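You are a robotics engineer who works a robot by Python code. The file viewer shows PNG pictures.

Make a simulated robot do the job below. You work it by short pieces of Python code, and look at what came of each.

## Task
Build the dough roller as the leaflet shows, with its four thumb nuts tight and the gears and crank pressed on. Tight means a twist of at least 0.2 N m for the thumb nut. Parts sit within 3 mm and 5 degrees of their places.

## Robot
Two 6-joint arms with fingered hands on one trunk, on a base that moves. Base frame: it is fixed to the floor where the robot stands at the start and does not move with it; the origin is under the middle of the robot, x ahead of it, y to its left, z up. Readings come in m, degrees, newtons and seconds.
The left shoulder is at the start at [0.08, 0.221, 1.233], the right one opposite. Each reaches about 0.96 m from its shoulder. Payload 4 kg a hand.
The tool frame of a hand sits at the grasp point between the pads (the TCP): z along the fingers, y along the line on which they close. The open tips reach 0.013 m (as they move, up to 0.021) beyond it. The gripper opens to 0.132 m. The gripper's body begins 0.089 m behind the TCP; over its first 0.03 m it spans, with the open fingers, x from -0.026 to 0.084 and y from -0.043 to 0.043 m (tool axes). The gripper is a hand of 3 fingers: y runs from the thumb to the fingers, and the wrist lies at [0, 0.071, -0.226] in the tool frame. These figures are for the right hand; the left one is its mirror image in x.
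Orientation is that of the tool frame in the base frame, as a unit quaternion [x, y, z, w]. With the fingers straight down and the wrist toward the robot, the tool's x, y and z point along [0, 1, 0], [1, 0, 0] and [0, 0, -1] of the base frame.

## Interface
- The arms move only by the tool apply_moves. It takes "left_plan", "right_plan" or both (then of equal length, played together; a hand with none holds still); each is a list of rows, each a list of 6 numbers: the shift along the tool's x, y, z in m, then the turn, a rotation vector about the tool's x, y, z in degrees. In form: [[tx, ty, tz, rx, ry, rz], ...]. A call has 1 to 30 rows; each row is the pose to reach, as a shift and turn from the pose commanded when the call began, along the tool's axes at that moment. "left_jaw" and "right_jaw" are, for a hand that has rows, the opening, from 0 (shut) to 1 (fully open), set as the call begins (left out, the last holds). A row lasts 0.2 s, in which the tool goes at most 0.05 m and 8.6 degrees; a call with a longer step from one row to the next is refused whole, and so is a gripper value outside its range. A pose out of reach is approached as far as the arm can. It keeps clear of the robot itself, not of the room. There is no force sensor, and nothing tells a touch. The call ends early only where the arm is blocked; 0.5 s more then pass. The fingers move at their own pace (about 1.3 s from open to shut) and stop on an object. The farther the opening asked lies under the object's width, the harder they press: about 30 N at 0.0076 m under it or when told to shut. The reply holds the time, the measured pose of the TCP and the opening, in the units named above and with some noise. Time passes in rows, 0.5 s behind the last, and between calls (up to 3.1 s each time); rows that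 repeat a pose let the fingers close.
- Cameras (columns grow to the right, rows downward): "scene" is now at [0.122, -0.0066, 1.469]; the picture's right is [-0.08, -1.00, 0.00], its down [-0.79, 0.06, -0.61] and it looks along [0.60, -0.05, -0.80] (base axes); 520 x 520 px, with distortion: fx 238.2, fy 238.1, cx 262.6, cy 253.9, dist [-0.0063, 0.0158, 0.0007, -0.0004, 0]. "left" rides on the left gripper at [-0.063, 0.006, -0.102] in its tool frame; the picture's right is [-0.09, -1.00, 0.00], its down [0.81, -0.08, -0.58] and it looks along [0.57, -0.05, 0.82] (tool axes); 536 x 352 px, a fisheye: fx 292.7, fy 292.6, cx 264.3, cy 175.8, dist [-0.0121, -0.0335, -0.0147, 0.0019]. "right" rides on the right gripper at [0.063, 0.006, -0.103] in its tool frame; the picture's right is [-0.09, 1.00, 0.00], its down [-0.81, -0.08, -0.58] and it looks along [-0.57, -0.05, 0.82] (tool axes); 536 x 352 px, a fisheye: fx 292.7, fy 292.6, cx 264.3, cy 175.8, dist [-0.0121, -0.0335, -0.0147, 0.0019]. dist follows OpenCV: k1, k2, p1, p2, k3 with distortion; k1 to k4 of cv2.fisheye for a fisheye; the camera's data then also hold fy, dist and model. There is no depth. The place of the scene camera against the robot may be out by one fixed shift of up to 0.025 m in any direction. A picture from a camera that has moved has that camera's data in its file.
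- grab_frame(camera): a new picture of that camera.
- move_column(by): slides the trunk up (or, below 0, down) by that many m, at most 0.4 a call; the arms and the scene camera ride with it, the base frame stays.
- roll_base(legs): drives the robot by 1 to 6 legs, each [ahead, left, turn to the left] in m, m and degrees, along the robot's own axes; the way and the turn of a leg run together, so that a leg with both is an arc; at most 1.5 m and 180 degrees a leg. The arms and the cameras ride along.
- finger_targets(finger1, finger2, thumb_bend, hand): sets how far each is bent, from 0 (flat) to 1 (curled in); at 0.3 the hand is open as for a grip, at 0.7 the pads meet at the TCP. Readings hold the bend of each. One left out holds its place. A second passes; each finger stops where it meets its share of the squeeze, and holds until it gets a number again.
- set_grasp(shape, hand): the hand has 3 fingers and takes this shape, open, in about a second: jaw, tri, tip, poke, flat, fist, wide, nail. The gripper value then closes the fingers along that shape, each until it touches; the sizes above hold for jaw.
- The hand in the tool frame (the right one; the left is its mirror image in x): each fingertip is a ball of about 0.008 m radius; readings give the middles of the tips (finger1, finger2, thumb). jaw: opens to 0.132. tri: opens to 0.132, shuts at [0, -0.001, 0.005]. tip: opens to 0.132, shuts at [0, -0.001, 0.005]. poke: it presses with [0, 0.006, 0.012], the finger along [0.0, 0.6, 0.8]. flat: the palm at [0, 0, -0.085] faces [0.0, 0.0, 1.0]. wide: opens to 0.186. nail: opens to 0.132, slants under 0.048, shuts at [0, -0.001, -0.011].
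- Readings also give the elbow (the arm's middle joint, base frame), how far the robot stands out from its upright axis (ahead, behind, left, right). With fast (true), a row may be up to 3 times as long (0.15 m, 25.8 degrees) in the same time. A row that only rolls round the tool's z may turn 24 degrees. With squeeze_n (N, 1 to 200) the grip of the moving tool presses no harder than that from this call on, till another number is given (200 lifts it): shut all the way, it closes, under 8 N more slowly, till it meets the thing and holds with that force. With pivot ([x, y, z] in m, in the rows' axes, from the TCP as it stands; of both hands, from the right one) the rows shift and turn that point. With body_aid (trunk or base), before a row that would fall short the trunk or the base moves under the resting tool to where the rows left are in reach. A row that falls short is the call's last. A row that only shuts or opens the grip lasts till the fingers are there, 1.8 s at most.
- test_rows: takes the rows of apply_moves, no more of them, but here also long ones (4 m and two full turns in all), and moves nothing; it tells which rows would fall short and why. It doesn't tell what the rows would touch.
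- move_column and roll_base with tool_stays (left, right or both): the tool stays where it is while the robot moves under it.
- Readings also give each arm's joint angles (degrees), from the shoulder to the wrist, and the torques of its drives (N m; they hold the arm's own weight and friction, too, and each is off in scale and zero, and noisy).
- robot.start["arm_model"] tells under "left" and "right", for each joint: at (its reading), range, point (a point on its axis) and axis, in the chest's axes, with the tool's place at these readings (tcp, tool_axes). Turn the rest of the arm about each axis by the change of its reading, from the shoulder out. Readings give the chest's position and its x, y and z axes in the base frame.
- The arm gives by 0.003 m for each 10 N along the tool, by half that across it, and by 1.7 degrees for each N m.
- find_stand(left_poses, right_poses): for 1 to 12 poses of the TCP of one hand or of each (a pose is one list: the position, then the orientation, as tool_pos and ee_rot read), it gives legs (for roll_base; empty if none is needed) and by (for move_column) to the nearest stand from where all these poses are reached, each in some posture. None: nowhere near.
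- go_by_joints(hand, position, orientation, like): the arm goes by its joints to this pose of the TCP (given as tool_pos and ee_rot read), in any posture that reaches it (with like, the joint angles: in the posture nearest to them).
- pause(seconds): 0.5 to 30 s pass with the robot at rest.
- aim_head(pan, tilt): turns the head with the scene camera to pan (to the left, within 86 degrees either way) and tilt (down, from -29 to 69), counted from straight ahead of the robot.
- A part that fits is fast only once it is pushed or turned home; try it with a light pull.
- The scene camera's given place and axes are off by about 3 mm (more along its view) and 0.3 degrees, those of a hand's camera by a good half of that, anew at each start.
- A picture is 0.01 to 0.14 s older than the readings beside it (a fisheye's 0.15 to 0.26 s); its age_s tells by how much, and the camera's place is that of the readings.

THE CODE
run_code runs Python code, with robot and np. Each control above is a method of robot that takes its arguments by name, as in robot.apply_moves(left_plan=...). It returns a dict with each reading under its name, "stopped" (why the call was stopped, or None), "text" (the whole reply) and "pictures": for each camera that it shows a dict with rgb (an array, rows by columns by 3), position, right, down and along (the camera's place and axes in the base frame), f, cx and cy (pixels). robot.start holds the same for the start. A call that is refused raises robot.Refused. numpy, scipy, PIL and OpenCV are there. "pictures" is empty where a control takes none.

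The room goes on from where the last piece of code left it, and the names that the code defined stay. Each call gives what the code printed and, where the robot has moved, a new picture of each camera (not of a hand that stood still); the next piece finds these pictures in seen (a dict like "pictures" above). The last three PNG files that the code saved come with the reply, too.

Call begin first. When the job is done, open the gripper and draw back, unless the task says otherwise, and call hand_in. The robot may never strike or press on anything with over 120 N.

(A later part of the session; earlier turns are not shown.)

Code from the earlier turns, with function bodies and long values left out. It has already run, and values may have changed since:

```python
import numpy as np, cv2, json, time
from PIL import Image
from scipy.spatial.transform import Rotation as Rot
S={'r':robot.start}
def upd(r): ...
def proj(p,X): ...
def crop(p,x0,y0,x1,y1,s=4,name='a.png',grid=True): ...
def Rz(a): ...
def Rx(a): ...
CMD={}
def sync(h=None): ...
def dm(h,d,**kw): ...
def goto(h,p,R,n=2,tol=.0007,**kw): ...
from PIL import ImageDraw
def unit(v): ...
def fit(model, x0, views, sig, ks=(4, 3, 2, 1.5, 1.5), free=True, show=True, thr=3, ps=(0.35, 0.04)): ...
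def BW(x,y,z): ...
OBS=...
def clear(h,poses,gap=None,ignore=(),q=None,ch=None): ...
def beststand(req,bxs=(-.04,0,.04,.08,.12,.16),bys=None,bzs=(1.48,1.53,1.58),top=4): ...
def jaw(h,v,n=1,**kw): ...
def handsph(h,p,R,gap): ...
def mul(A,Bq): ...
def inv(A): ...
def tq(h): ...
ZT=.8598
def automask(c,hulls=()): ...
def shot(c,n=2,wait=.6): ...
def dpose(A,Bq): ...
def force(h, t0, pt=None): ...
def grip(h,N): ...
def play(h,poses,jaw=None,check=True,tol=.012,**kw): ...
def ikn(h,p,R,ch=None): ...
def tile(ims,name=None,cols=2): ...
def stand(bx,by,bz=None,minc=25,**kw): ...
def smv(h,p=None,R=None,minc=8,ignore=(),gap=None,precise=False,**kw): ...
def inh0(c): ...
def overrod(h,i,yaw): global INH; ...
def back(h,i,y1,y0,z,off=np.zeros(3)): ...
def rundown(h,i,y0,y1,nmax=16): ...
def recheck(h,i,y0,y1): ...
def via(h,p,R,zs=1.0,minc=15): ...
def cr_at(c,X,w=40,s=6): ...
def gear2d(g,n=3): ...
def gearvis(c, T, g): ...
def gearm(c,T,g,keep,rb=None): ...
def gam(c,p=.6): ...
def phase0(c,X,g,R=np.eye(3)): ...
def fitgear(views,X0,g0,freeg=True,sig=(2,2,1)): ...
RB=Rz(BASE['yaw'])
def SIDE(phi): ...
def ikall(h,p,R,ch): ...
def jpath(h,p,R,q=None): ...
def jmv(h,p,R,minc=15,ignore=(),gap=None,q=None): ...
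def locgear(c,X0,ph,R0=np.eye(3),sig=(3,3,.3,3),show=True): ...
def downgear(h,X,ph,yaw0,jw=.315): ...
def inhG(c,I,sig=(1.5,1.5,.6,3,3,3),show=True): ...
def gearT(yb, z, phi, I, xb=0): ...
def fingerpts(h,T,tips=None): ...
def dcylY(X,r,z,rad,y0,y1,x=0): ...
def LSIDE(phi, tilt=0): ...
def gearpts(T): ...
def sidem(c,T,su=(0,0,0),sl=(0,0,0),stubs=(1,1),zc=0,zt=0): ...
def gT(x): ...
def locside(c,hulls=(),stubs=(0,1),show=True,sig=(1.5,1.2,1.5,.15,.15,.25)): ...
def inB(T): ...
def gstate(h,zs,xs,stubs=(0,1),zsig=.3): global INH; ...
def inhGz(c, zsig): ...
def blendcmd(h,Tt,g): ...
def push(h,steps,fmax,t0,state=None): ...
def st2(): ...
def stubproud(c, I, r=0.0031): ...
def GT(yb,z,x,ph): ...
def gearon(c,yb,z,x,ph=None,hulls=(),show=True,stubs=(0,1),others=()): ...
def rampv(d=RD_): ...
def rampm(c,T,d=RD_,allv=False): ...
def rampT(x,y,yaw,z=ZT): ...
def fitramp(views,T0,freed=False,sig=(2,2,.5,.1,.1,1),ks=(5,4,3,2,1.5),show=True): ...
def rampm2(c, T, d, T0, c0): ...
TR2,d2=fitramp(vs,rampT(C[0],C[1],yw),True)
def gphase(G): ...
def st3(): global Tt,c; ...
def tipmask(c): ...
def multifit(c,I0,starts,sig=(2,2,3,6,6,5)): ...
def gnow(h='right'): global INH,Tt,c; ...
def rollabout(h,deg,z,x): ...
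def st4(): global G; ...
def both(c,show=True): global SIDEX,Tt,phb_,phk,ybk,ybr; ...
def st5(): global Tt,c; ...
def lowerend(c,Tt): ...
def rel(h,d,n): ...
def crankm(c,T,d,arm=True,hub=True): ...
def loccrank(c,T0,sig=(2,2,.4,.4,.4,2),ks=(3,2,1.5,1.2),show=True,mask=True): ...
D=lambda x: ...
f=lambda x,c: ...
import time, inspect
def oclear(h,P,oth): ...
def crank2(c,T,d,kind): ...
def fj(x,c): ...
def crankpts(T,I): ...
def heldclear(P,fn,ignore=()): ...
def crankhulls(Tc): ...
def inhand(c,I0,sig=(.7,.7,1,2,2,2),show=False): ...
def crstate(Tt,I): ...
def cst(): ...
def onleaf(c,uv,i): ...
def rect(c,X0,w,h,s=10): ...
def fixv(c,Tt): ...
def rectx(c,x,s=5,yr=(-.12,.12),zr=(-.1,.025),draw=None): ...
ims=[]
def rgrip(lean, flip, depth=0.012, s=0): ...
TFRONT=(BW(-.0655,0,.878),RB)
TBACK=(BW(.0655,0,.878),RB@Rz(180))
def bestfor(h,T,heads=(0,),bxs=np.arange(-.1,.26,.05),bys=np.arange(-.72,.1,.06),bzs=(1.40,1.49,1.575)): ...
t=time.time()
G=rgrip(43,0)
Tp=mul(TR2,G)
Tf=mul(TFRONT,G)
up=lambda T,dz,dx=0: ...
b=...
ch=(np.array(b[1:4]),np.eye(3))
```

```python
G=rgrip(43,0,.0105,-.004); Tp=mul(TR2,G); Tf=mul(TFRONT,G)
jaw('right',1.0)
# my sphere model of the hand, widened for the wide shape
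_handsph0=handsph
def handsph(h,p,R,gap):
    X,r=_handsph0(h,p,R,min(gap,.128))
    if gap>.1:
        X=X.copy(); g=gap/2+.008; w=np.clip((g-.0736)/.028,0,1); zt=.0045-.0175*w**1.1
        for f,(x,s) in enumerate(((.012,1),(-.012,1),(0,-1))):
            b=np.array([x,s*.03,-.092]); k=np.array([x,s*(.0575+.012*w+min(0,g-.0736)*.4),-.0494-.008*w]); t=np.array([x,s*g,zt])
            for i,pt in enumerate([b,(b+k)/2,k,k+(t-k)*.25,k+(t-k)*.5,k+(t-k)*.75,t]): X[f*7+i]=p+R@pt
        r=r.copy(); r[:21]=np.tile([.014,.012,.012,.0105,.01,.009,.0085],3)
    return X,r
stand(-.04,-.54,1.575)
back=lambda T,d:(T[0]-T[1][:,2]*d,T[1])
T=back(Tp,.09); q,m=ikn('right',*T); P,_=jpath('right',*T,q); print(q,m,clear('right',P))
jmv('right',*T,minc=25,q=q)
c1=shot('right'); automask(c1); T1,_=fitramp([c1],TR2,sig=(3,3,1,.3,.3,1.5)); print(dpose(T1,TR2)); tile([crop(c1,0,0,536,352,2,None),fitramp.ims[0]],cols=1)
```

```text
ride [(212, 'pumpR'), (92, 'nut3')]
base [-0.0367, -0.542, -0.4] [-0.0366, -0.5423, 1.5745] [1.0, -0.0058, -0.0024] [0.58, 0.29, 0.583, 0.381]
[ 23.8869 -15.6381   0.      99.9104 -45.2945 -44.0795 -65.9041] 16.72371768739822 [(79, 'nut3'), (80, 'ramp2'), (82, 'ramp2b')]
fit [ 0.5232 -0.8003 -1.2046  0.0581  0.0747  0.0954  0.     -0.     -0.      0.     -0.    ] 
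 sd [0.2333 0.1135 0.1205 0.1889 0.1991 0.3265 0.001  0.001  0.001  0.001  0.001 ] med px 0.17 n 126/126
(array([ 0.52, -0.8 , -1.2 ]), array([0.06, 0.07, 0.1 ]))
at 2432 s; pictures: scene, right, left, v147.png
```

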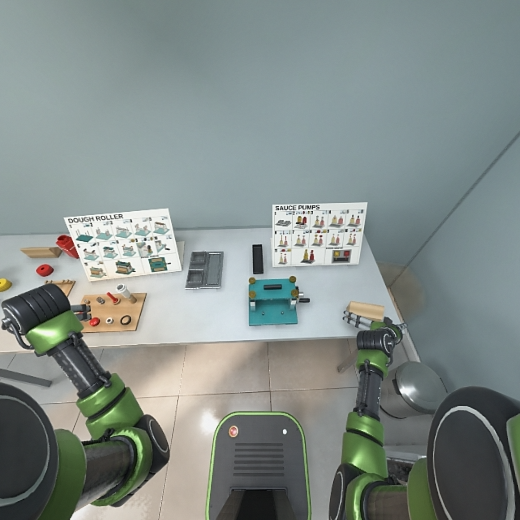

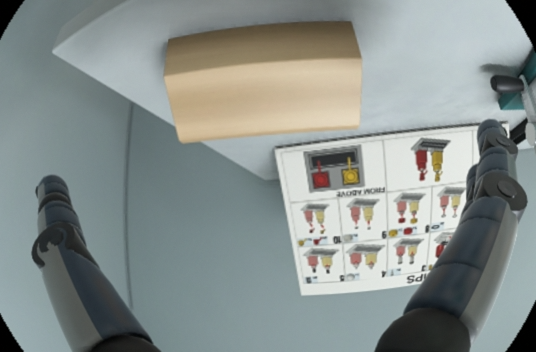

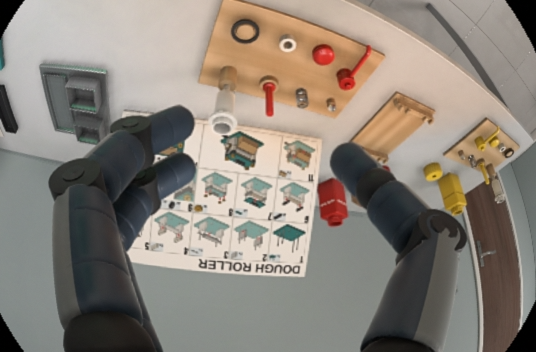

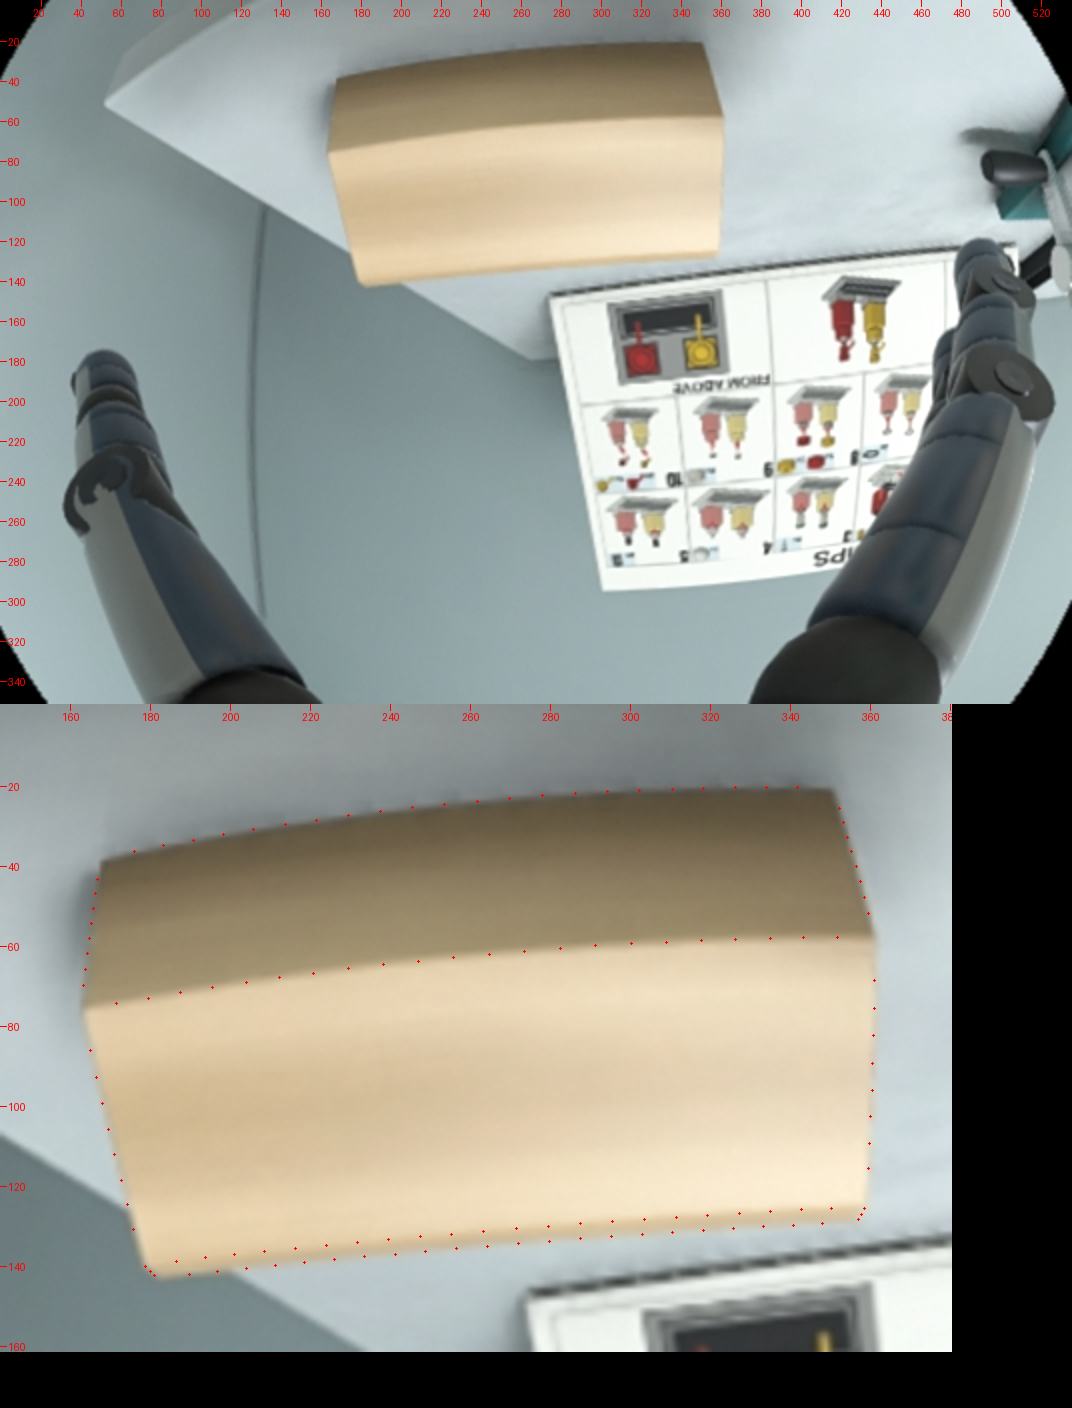

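```python
Tp=mul(T1,G); RIG=('ramp2','ramp2b')
smv('right',*back(Tp,.03),ignore=RIG,minc=10); smv('right',*Tp,ignore=RIG,minc=10,step=.01)
c1=shot('right'); automask(c1); T2,_=fitramp([c1],T1,sig=(2,2,2,.3,.3,1)); I=mul(inv(c1['T']),T2); print(dpose(I,inv(G)))
tile([crop(c1,0,0,536,352,2,None),fitramp.ims[0]],cols=1)
```

```text
fit [-0.2639  0.9727  0.7746 -0.0903 -0.4335  0.0926 -0.      0.      0.     -0.     -0.    ] 
 sd [0.1491 0.1256 0.0573 0.0798 0.1578 0.25   0.001  0.001  0.001  0.001  0.001 ] med px 0.27 n 119/126
(array([-1.04,  0.18, -1.81]), array([ 0.02, -0.42,  0.13]))
at 2435 s; pictures: scene, right, v148.png
```

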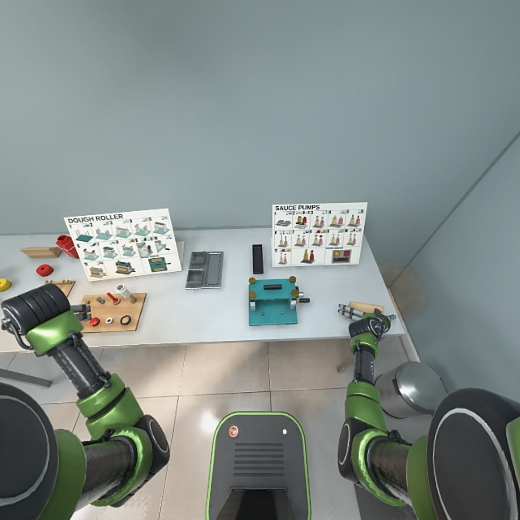

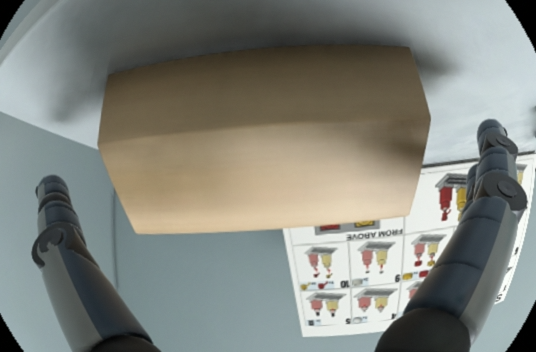

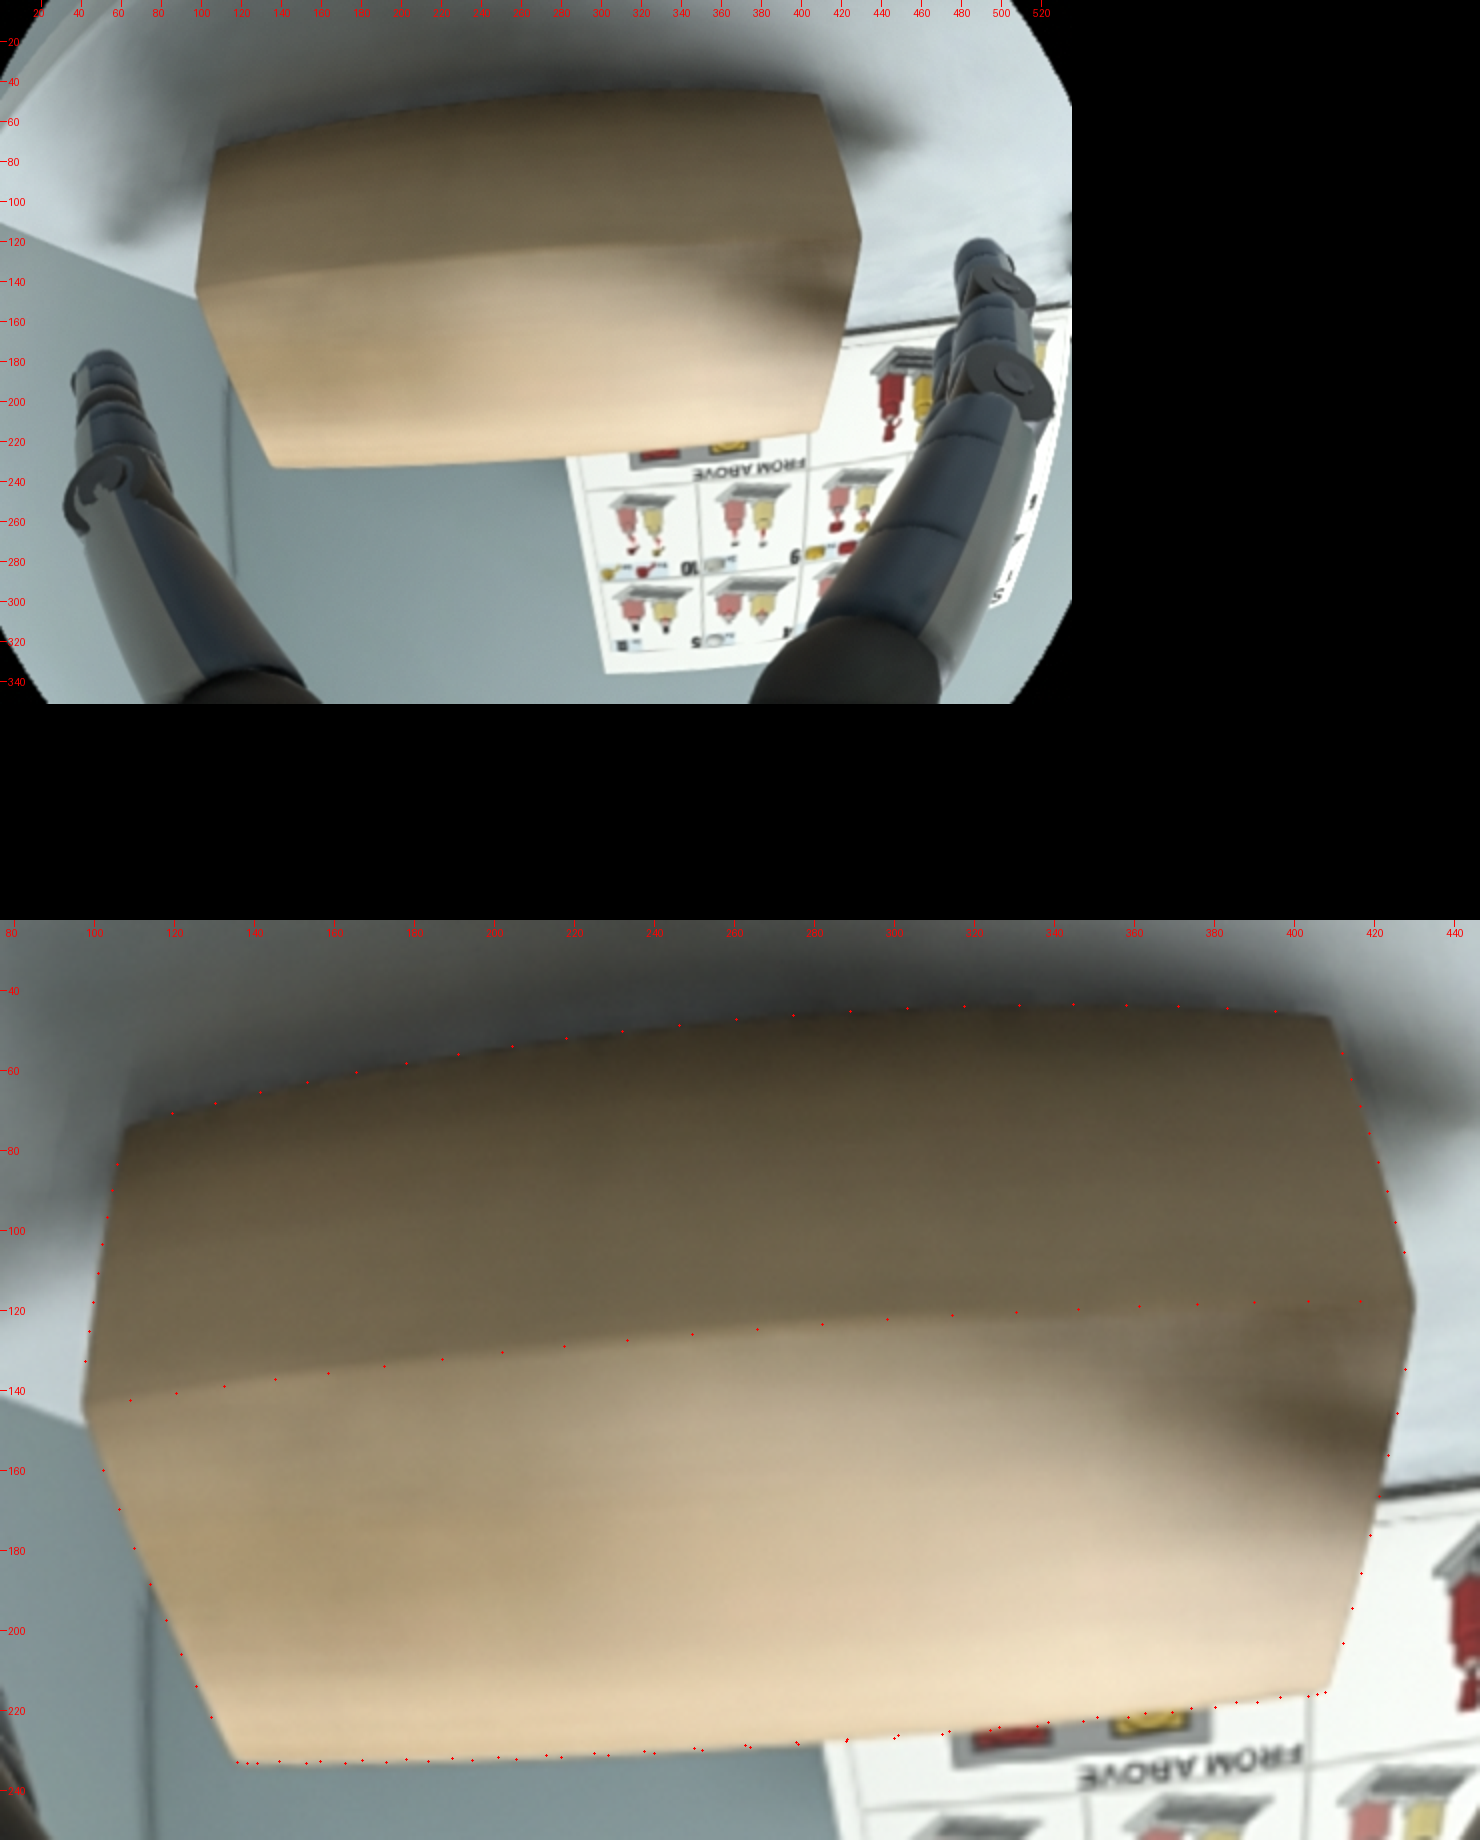

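```python
def rhand(I0,h='right',sig=(3,3,3,3,3,3),show=False,ref=None,n=2):
    c=shot(h,n); automask(c); T,_=fitramp([c],mul(c['T'],I0),sig=sig,show=show,ks=(6,4,3,2,1.5)); I=mul(inv(c['T']),T); rhand.c=c
    M=mul(I,(G[0]-G[1][:,2]*.0085,G[1])); print('t %.0f slope point in tool'%S['r']['time_s'],np.round(M[0]*1e3,1),'turn',np.round(np.degrees(Rot.from_matrix(M[1]).as_rotvec()),1),'med %.2f'%fit.med,S['r'][h+'_fingertips']); return I
jaw('right',.86); t0=tq('right'); grip('right',12); print(force('right',t0))
I=rhand(I); tile([fitramp.ims[0]],cols=1)
```

```text
gap 0.1349 [[0.0125, 0.0742, 0.0053], [-0.012, 0.0742, 0.0054], [0.0002, -0.0754, 0.0031]]
[-2.6857  1.639   3.9401  0.0051  0.0435  0.0403]
t 2439 slope point in tool [-0.7  0.2 -9.5] turn [-0.2 -0.6  0. ] med 0.21 [[0.0125, 0.0742, 0.0053], [-0.012, 0.0742, 0.0054], [0.0002, -0.0754, 0.0031]]
at 2439 s; pictures: scene, right, v149.png
```

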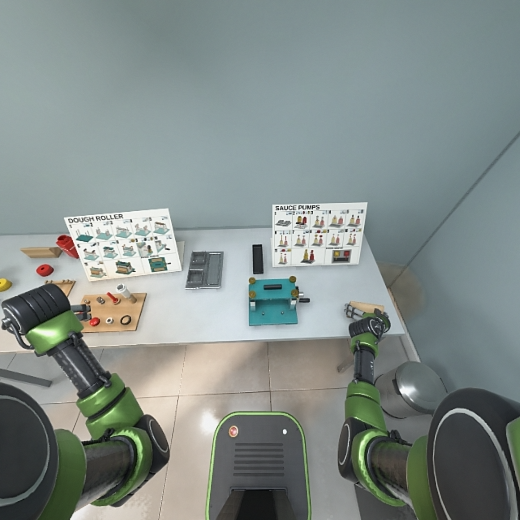

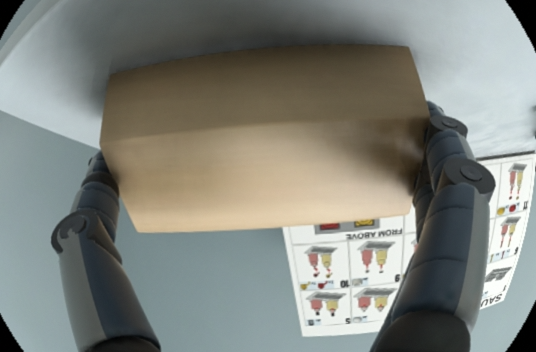

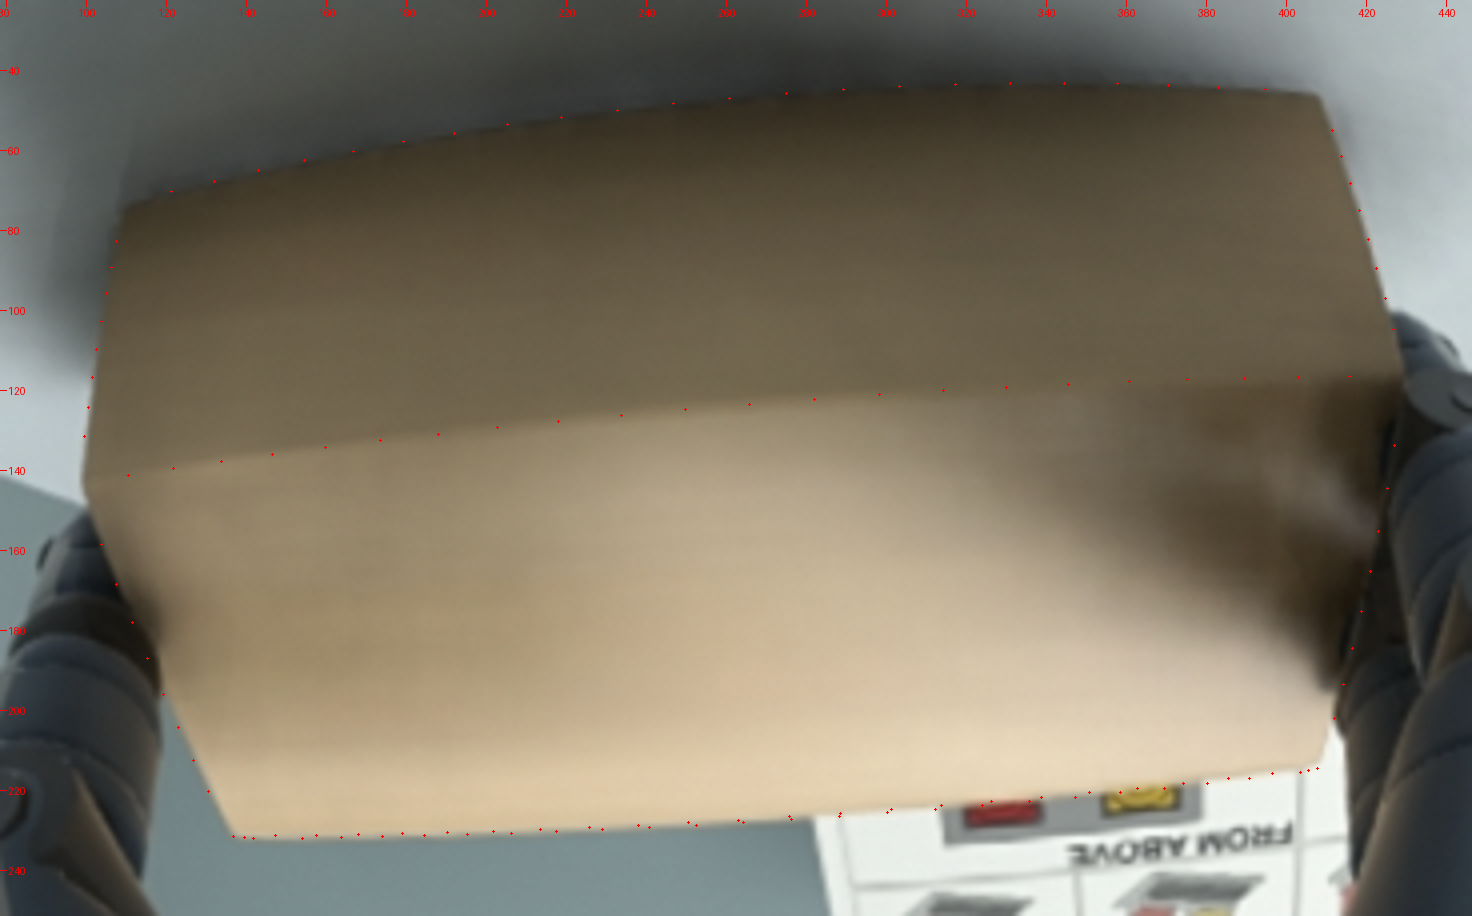

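```python
dm('right',(0,0,.008),step=.002); print(force('right',t0)); I=rhand(I)
for i in range(2):
    upd(robot.pause(seconds=4)); I=rhand(I)
print(mul(rhand.c['T'],I)[0])
tile([fitramp.ims[0]],cols=1)
```

```text
[ 0.3098 -0.9758 -1.6584 -0.1011 -0.0574  0.0232]
t 2441 slope point in tool [-0.9 -1.1 -5. ] turn [-3.6 -0.1 -0. ] med 0.27 [[0.0125, 0.0718, 0.0058], [-0.0124, 0.072, 0.006], [-0.0007, -0.0747, 0.0031]]
t 2445 slope point in tool [-0.9 -1.  -4.9] turn [-3.7 -0.4 -0. ] med 0.31 [[0.0125, 0.0718, 0.0058], [-0.0124, 0.072, 0.006], [0.0001, -0.0754, 0.0042]]
t 2450 slope point in tool [-0.9 -1.  -4.9] turn [-3.8 -0.4 -0.1] med 0.30 [[0.0125, 0.0718, 0.0058], [-0.0124, 0.072, 0.006], [0.0001, -0.0754, 0.0042]]
[ 0.4932 -0.9834  0.8626]
at 2450 s; pictures: scene, right, v150.png
```

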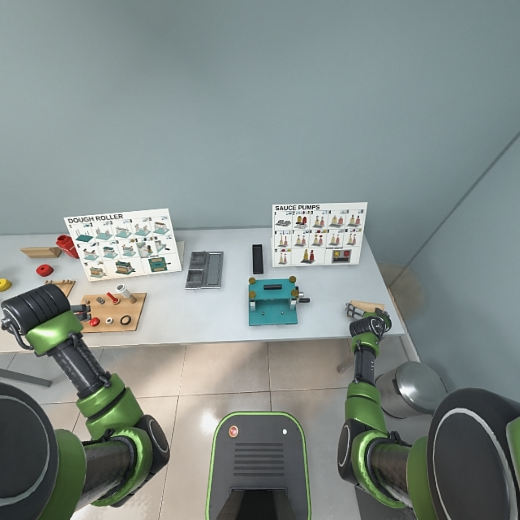

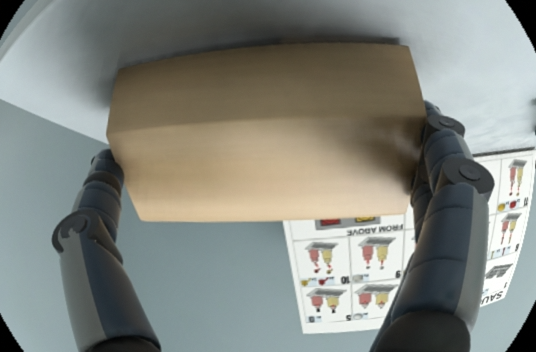

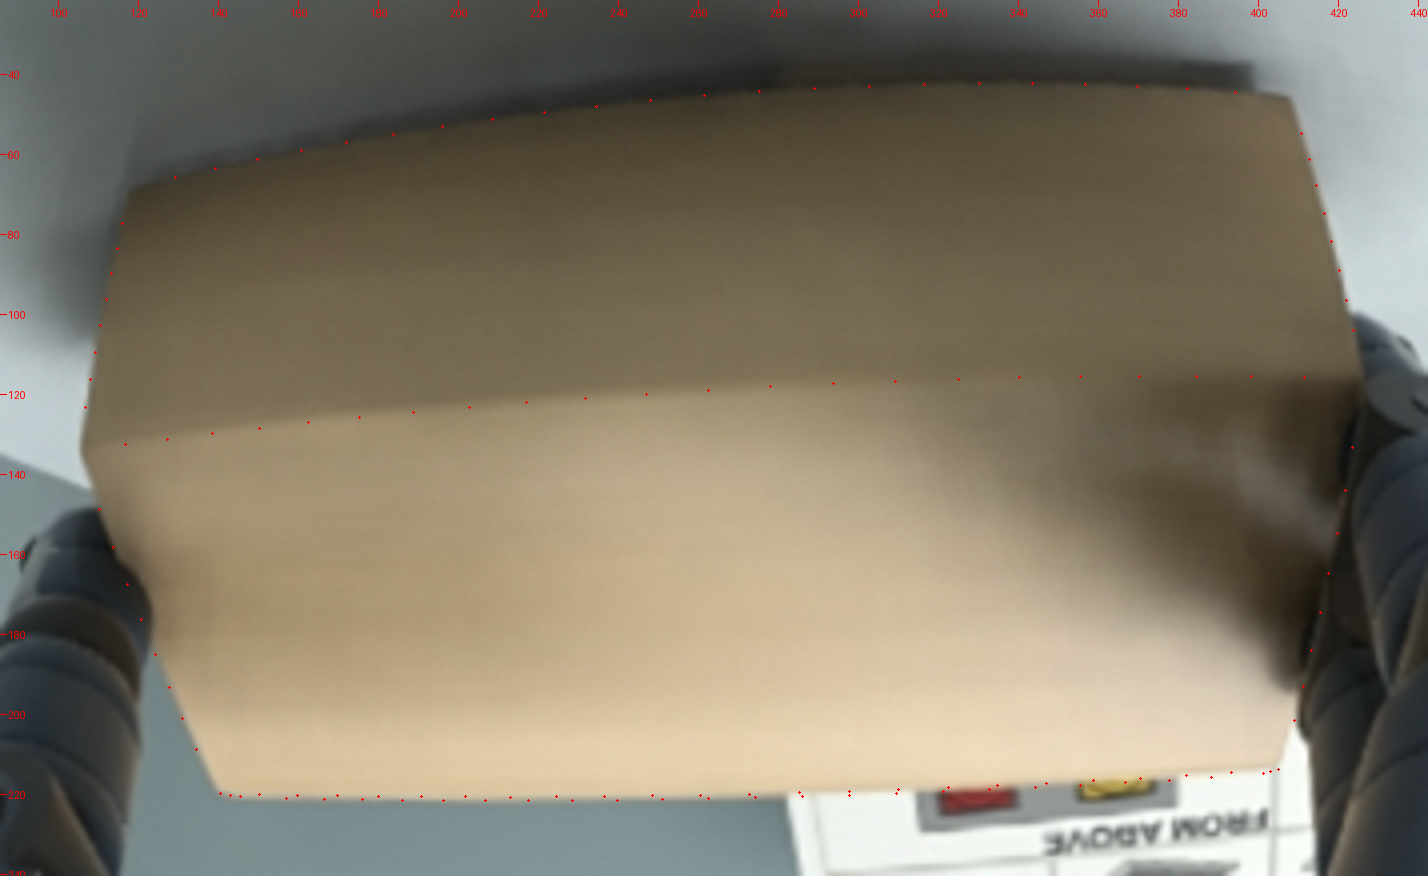

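```python
def lowcorners(T): return np.round((np.array([T[0]+T[1]@[x,y,0] for x in (.0218,-.0218) for y in (.066,-.066)])[:,2]-ZT)*1e3,1)
dm('right',(0,0,.003),step=.002); print(force('right',t0)); I=rhand(I); print(lowcorners(mul(rhand.c['T'],I)))
dm('right',(0,0,.003),step=.002); print(force('right',t0)); I=rhand(I); print(lowcorners(mul(rhand.c['T'],I)))
upd(robot.pause(seconds=4)); I=rhand(I); print(lowcorners(mul(rhand.c['T'],I)))
tile([fitramp.ims[0]],cols=1)
```

```text
[ 0.2908 -0.6265 -1.7982  0.002   0.0501  0.0356]
t 2452 slope point in tool [-0.5 -0.9 -3.2] turn [-5.1 -0.3  0.2] med 0.28 [[0.0125, 0.0718, 0.0058], [-0.0124, 0.072, 0.006], [-0.0001, -0.0748, 0.0038]]
[9.5 0.8 9.1 0.5]
[ 2.0659 -1.4687 -3.2851 -0.1284  0.0136 -0.019 ]
t 2453 slope point in tool [-0.3 -1.4 -1.3] turn [-6.8 -0.3  0.2] med 0.28 [[0.0125, 0.0718, 0.0058], [-0.0124, 0.072, 0.006], [0.0, -0.0733, 0.0041]]
[12.5  1.  12.1  0.5]
t 2458 slope point in tool [-0.3 -1.6 -1.2] turn [-6.9 -0.3  0.2] med 0.32 [[0.0125, 0.0718, 0.0058], [-0.0116, 0.071, 0.0062], [-0.0002, -0.0737, 0.0046]]
[12.5  1.  12.   0.5]
at 2458 s; pictures: scene, right, v151.png
```

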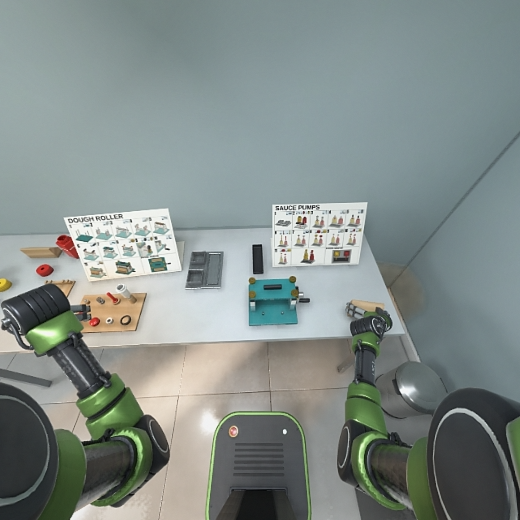

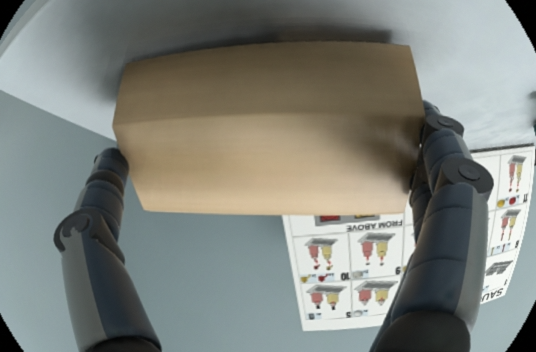

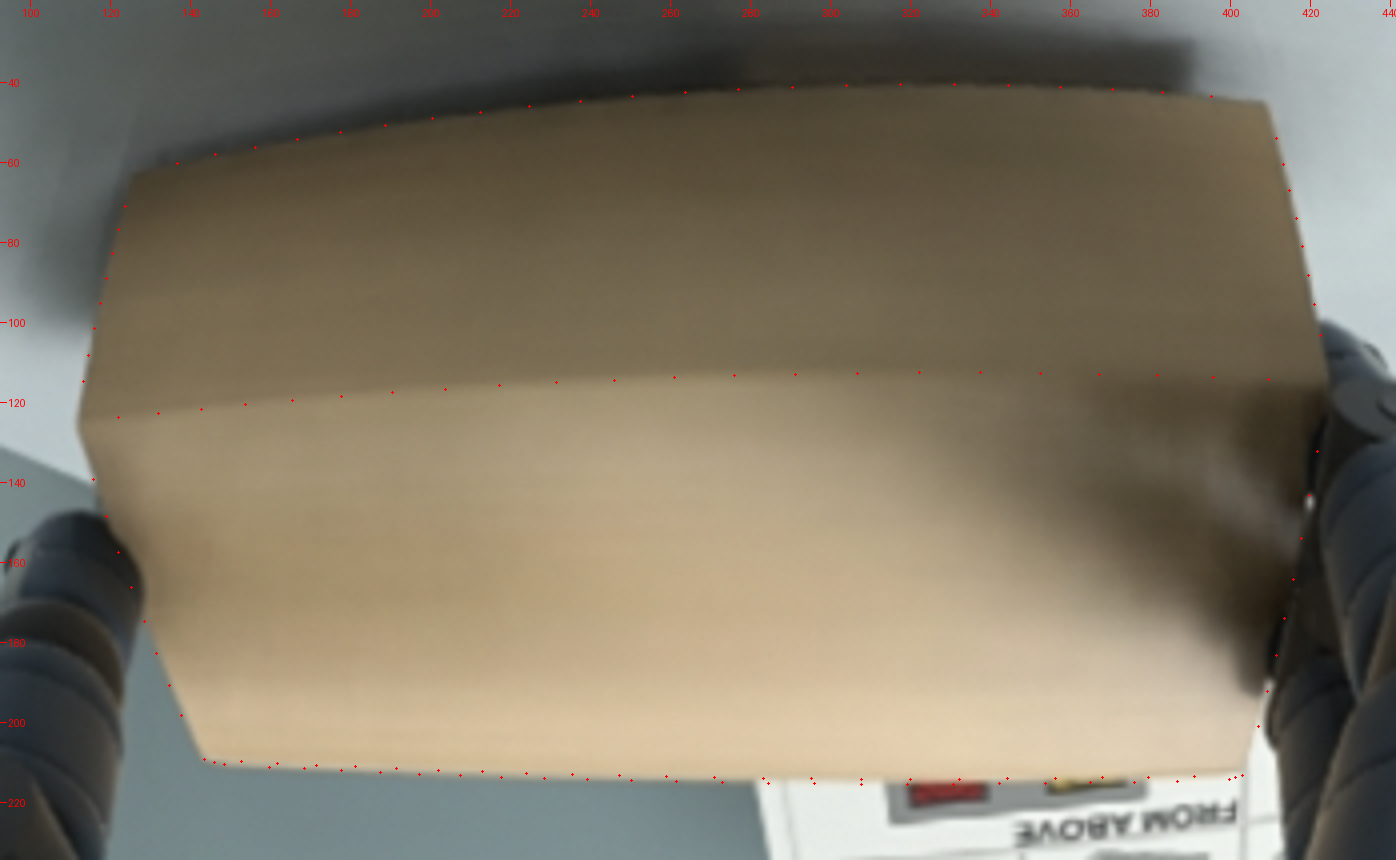

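```python
for i in range(4):
    dm('right',(0,0,-.003),step=.002); F=force('right',t0); I=rhand(I,n=1); lc=lowcorners(mul(rhand.c['T'],I)); print(np.round(F,1),lc)
    if lc.max()<2.0: break
jaw('right',.9,squeeze_n=12); I=rhand(I); T2=mul(rhand.c['T'],I); print(lowcorners(T2),dpose(T2,TR2))
tile([fitramp.ims[0]],cols=1)
```

```text
t 2460 slope point in tool [-0.6 -1.8 -1.4] turn [-6.5 -0.5  0. ] med 0.35 [[0.0124, 0.0712, 0.006], [-0.0116, 0.071, 0.0062], [-0.0002, -0.0737, 0.0046]]
[-1.2 -0.7  3.4 -0.   0.1  0.1] [ 9.1 -0.4  8.5 -1.1]
t 2461 slope point in tool [-1.3 -1.4 -2. ] turn [-6.1 -0.3 -0.3] med 0.33 [[0.0124, 0.0712, 0.006], [-0.0116, 0.071, 0.0062], [-0.0002, -0.0737, 0.0046]]
[-0.8  0.4  4.7 -0.1  0.1  0.2] [ 8.2  0.5  7.7 -0.1]
t 2462 slope point in tool [-2.1 -0.9 -2.6] turn [-5.3 -0.4 -0.9] med 0.28 [[0.0117, 0.0731, 0.0061], [-0.0107, 0.0728, 0.0061], [-0.0002, -0.0737, 0.0046]]
[-1.2  1.   4.8 -0.1  0.   0.1] [ 5.4 -0.1  4.8 -0.8]
t 2464 slope point in tool [-3.2 -0.8 -3.4] turn [-4.5 -0.4 -1.8] med 0.28 [[0.0117, 0.0731, 0.0061], [-0.0121, 0.0727, 0.0061], [-0.0002, -0.0737, 0.0046]]
[-1.6  1.2  6.  -0.1  0.1  0.2] [ 2.7 -0.2  2.2 -0.8]
t 2466 slope point in tool [-5.5 -0.2 -5.2] turn [-3.3 -0.5 -3.4] med 0.26 [[0.0127, 0.0917, -0.0057], [-0.0121, 0.0911, -0.0072], [-0.0005, -0.0924, -0.0086]]
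[-0.2 -0.4 -0.6 -0.8] (array([ 6.86,  0.02, -0.41]), array([ 0.02, -0.46,  5.02]))
at 2466 s; pictures: scene, right, v152.png
```

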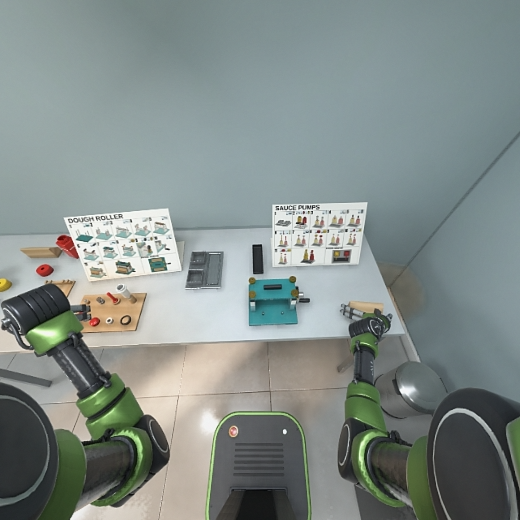

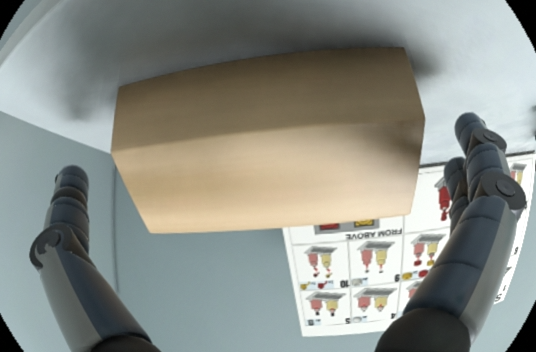

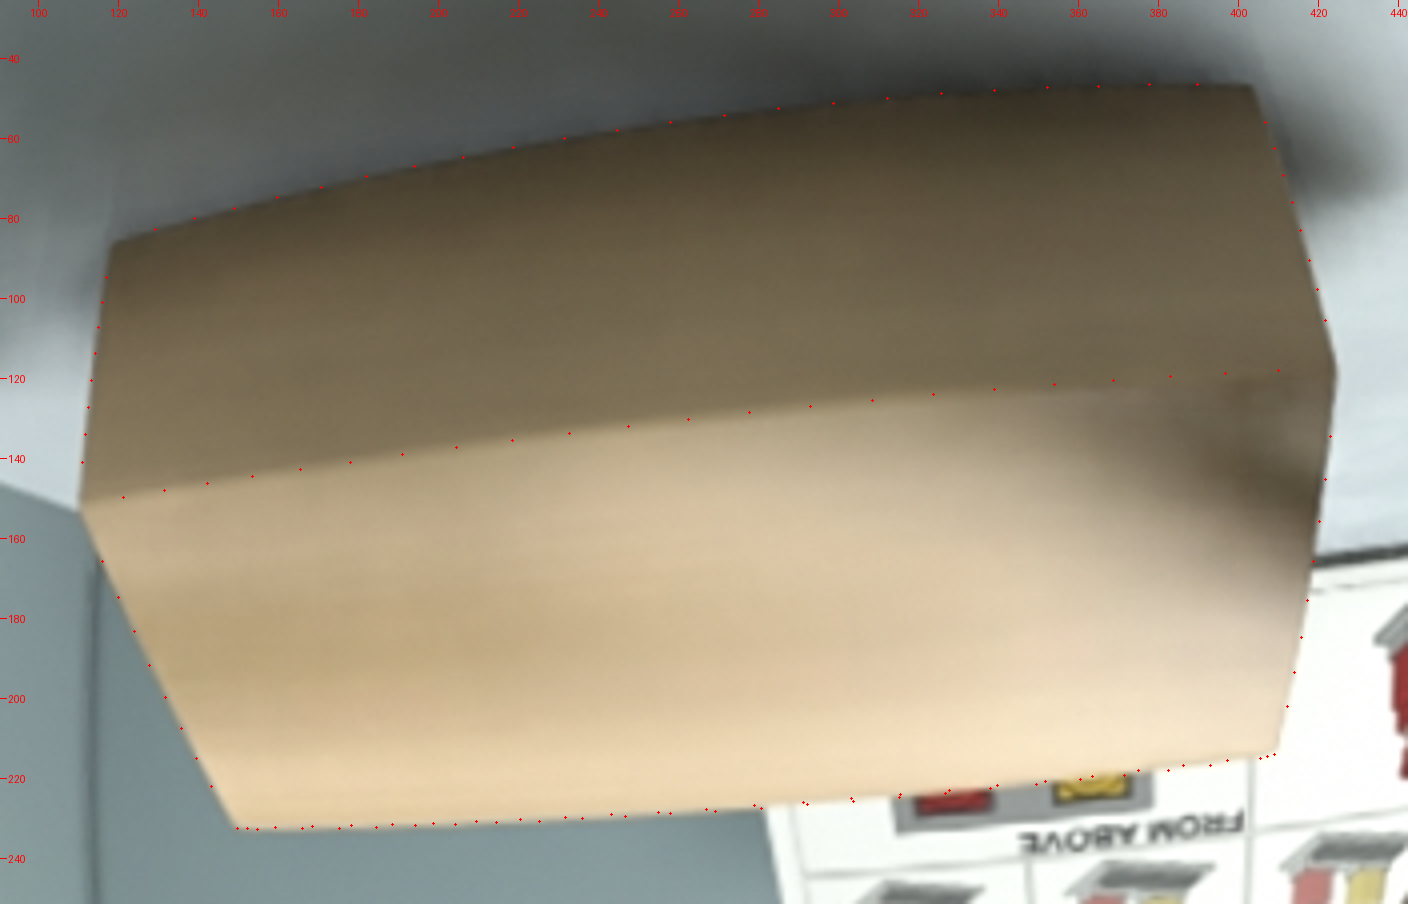

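```python
def gripT(zs,roll,s=-.003,lean=43,flip=0):
    # zs: tool z of the slope's middle line; roll>0 puts the thumb's end deeper in the hand
    p,R=rgrip(lean,flip,.002,s); R2=R@Rx(-roll); return p-R2[:,2]*zs,R2
def rstate(I):
    V=rampv(); A,B=np.array([V[2][0],0,V[2][1]]),np.array([V[3][0],0,V[3][1]]); M=(A+B)/2
    e=[I[0]+I[1]@(M+[0,s*.0659,0]) for s in (1,-1)]; e.sort(key=lambda v:v[1]); return 'thumb edge %s finger edge %s'%(np.round(e[0]*1e3,1),np.round(e[1]*1e3,1))
def rhand(I0,h='right',sig=(3,3,3,3,3,3),show=False,n=1):
    c=shot(h,n); automask(c); T,_=fitramp([c],mul(c['T'],I0),sig=sig,show=show,ks=(6,4,3,2,1.5)); I=mul(inv(c['T']),T); rhand.c=c; rhand.T=T
    tp=np.array(S['r'][h+'_fingertips']); print('t %.0f'%S['r']['time_s'],rstate(I),'med %.2f'%fit.med,'tips y',np.round(tp[:,1]*1e3,1),'corners',lowcorners(T)); return I
def flat(T): return (np.r_[T[0][:2],T[0][2]],Rz(np.degrees(np.arctan2(T[1][1,0],T[1][0,0]))))
def trygrip(G1,N,I,h='right',steps=(.004,.004,.004)):
    T=flat(rhand.T); sync(h); goto(h,*mul(T,G1),step=.005,astep=2); I=rhand(inv(G1),h)
    t0=tq(h); grip(h,N); print('F',np.round(force(h,t0),1)); I=rhand(I,h)
    for s in steps:
        dm(h,(0,0,s),step=.002); print('F',np.round(force(h,t0),1)); I=rhand(I,h)
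        if lowcorners(rhand.T).max()-lowcorners(rhand.T).min()>5: break
    trygrip.t0=t0; return I
I=rhand(I); G1=gripT(-.005,3); print(rstate(inv(G1)))
I=trygrip(G1,30,I); tile([fitramp.ims[0]],cols=1)
```

```text
t 2466 thumb edge [-13.5 -65.7  -1.4] finger edge [-5.3 65.6 -9.3] med 0.25 tips y [ 91.7  91.1 -92.4] corners [-0.2 -0.4 -0.7 -0.9]
thumb edge [ -3.  -65.8  -8.5] finger edge [-3.  65.8 -1.6]
t 2471 thumb edge [ -2.3 -65.7 -10.3] finger edge [-3.3 65.8 -2.7] med 0.31 tips y [ 91.7  91.1 -92.4] corners [-0.1 -0.2 -0.1 -0.2]
gap 0.1274 [[0.0117, 0.0721, 0.0049], [-0.012, 0.0722, 0.0045], [-0.0002, -0.0739, 0.0038]]
F [-0.7 -0.5  0.7 -0.1 -0.   0.1]
t 2474 thumb edge [ -2.4 -64.6  -8.9] finger edge [-3.3 67.1 -2.4] med 0.29 tips y [ 72.1  72.2 -73.9] corners [ 0.3  0.1  0.  -0.2]
F [ 0.5 -0.4 -2.8 -0.1 -0.2  0. ]
t 2476 thumb edge [ -2.8 -64.8  -8.3] finger edge [-3.2 66.9 -2.8] med 0.28 tips y [ 72.1  71.5 -73.9] corners [5.3 4.  3.9 2.6]
F [ 0.8 -0.3 -2.8 -0.1 -0.  -0. ]
t 2477 thumb edge [ -2.7 -64.8  -8.5] finger edge [-3.2 66.8 -2.6] med 0.26 tips y [ 72.1  72.2 -73.9] corners [8.7 7.6 7.6 6.5]
F [ 1.6 -0.9 -3.8 -0.1 -0.1 -0. ]
t 2479 thumb edge [ -2.5 -65.1  -8.5] finger edge [-3.  66.5 -2.9] med 0.31 tips y [ 72.1  71.  -73.9] corners [12.3 10.8 10.6  9.2]
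at 2479 s; pictures: scene, right, v153.png
```

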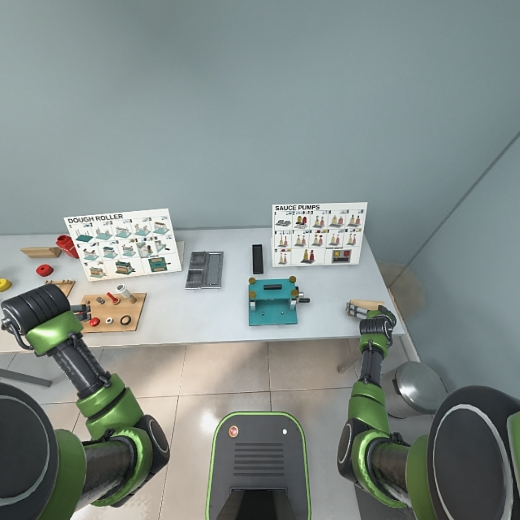

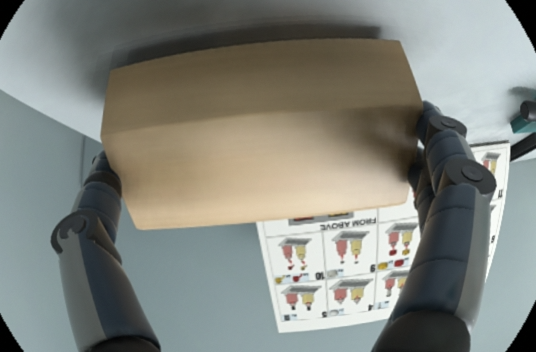

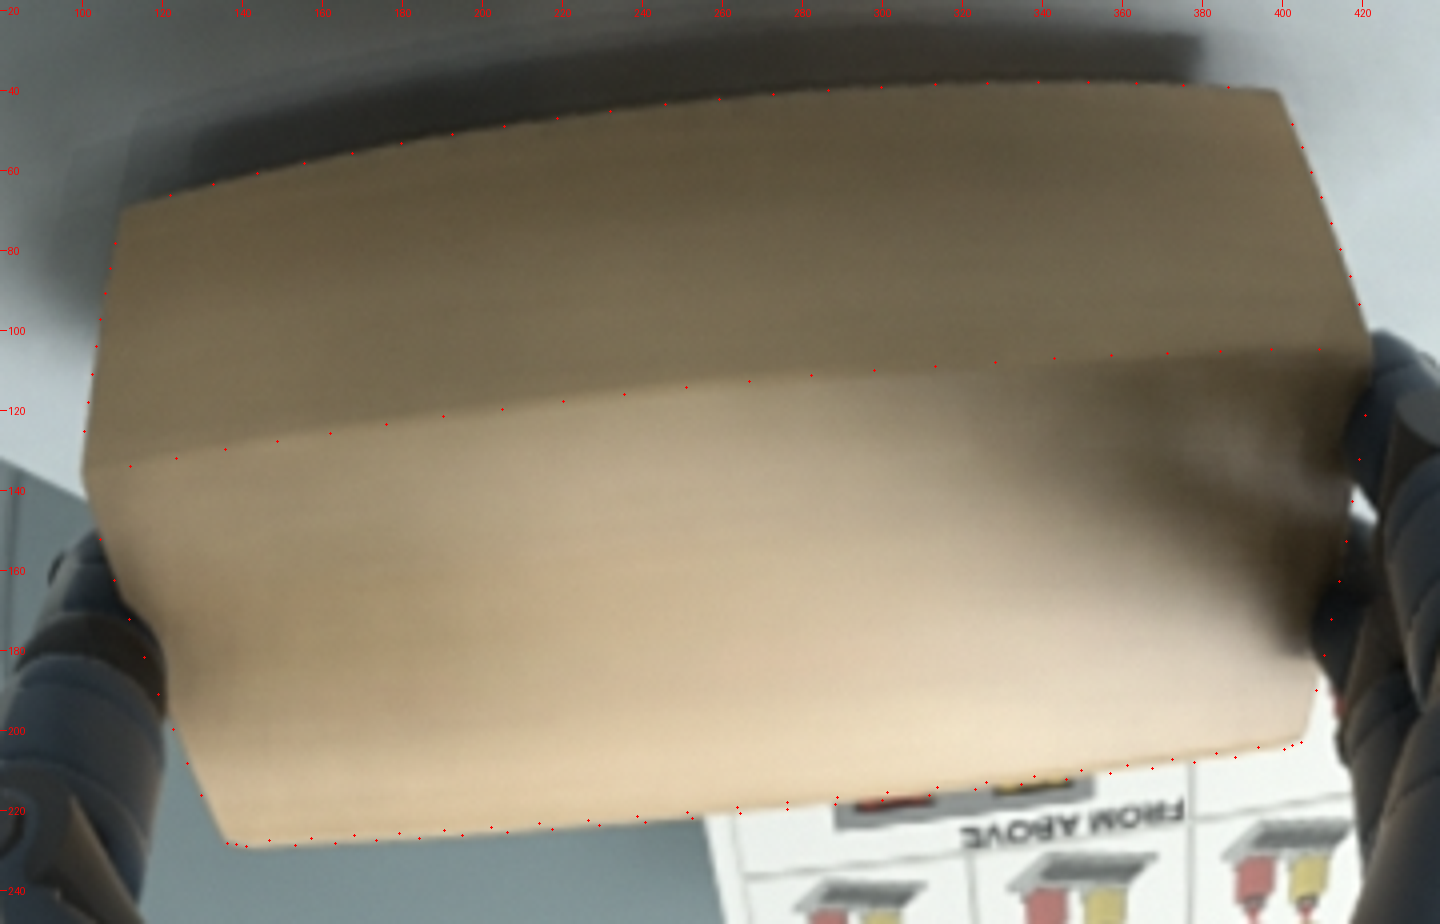

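```python
upd(robot.pause(seconds=20)); I=rhand(I)
p,R=CMD['right']
play('right',[(p+np.array(d),R) for d in ((0,.03,.003),(0,.06,.003),(0,.03,.003),(0,0,.003),(0,0,.02),(0,0,0),(0,0,.02),(0,0,0),(.02,0,0),(0,0,0))]); I=rhand(I)
upd(robot.pause(seconds=5)); I=rhand(I)
```

```text
t 2499 thumb edge [ -2.4 -66.8  -8.9] finger edge [-2.8 64.9 -3. ] med 0.28 tips y [ 70.8  70.6 -76.2] corners [11.8 10.8 10.6  9.6]
t 2502 thumb edge [ -2.4 -66.6  -9.1] finger edge [-3.1 65.  -2.5] med 0.34 tips y [ 70.8  69.1 -76.2] corners [13.2 12.7 12.2 11.7]
t 2508 thumb edge [ -2.3 -66.3  -8.8] finger edge [-3.  65.3 -2.6] med 0.25 tips y [ 70.8  70.1 -76.2] corners [13.1 12.4 12.1 11.3]
at 2508 s; pictures: scene
```

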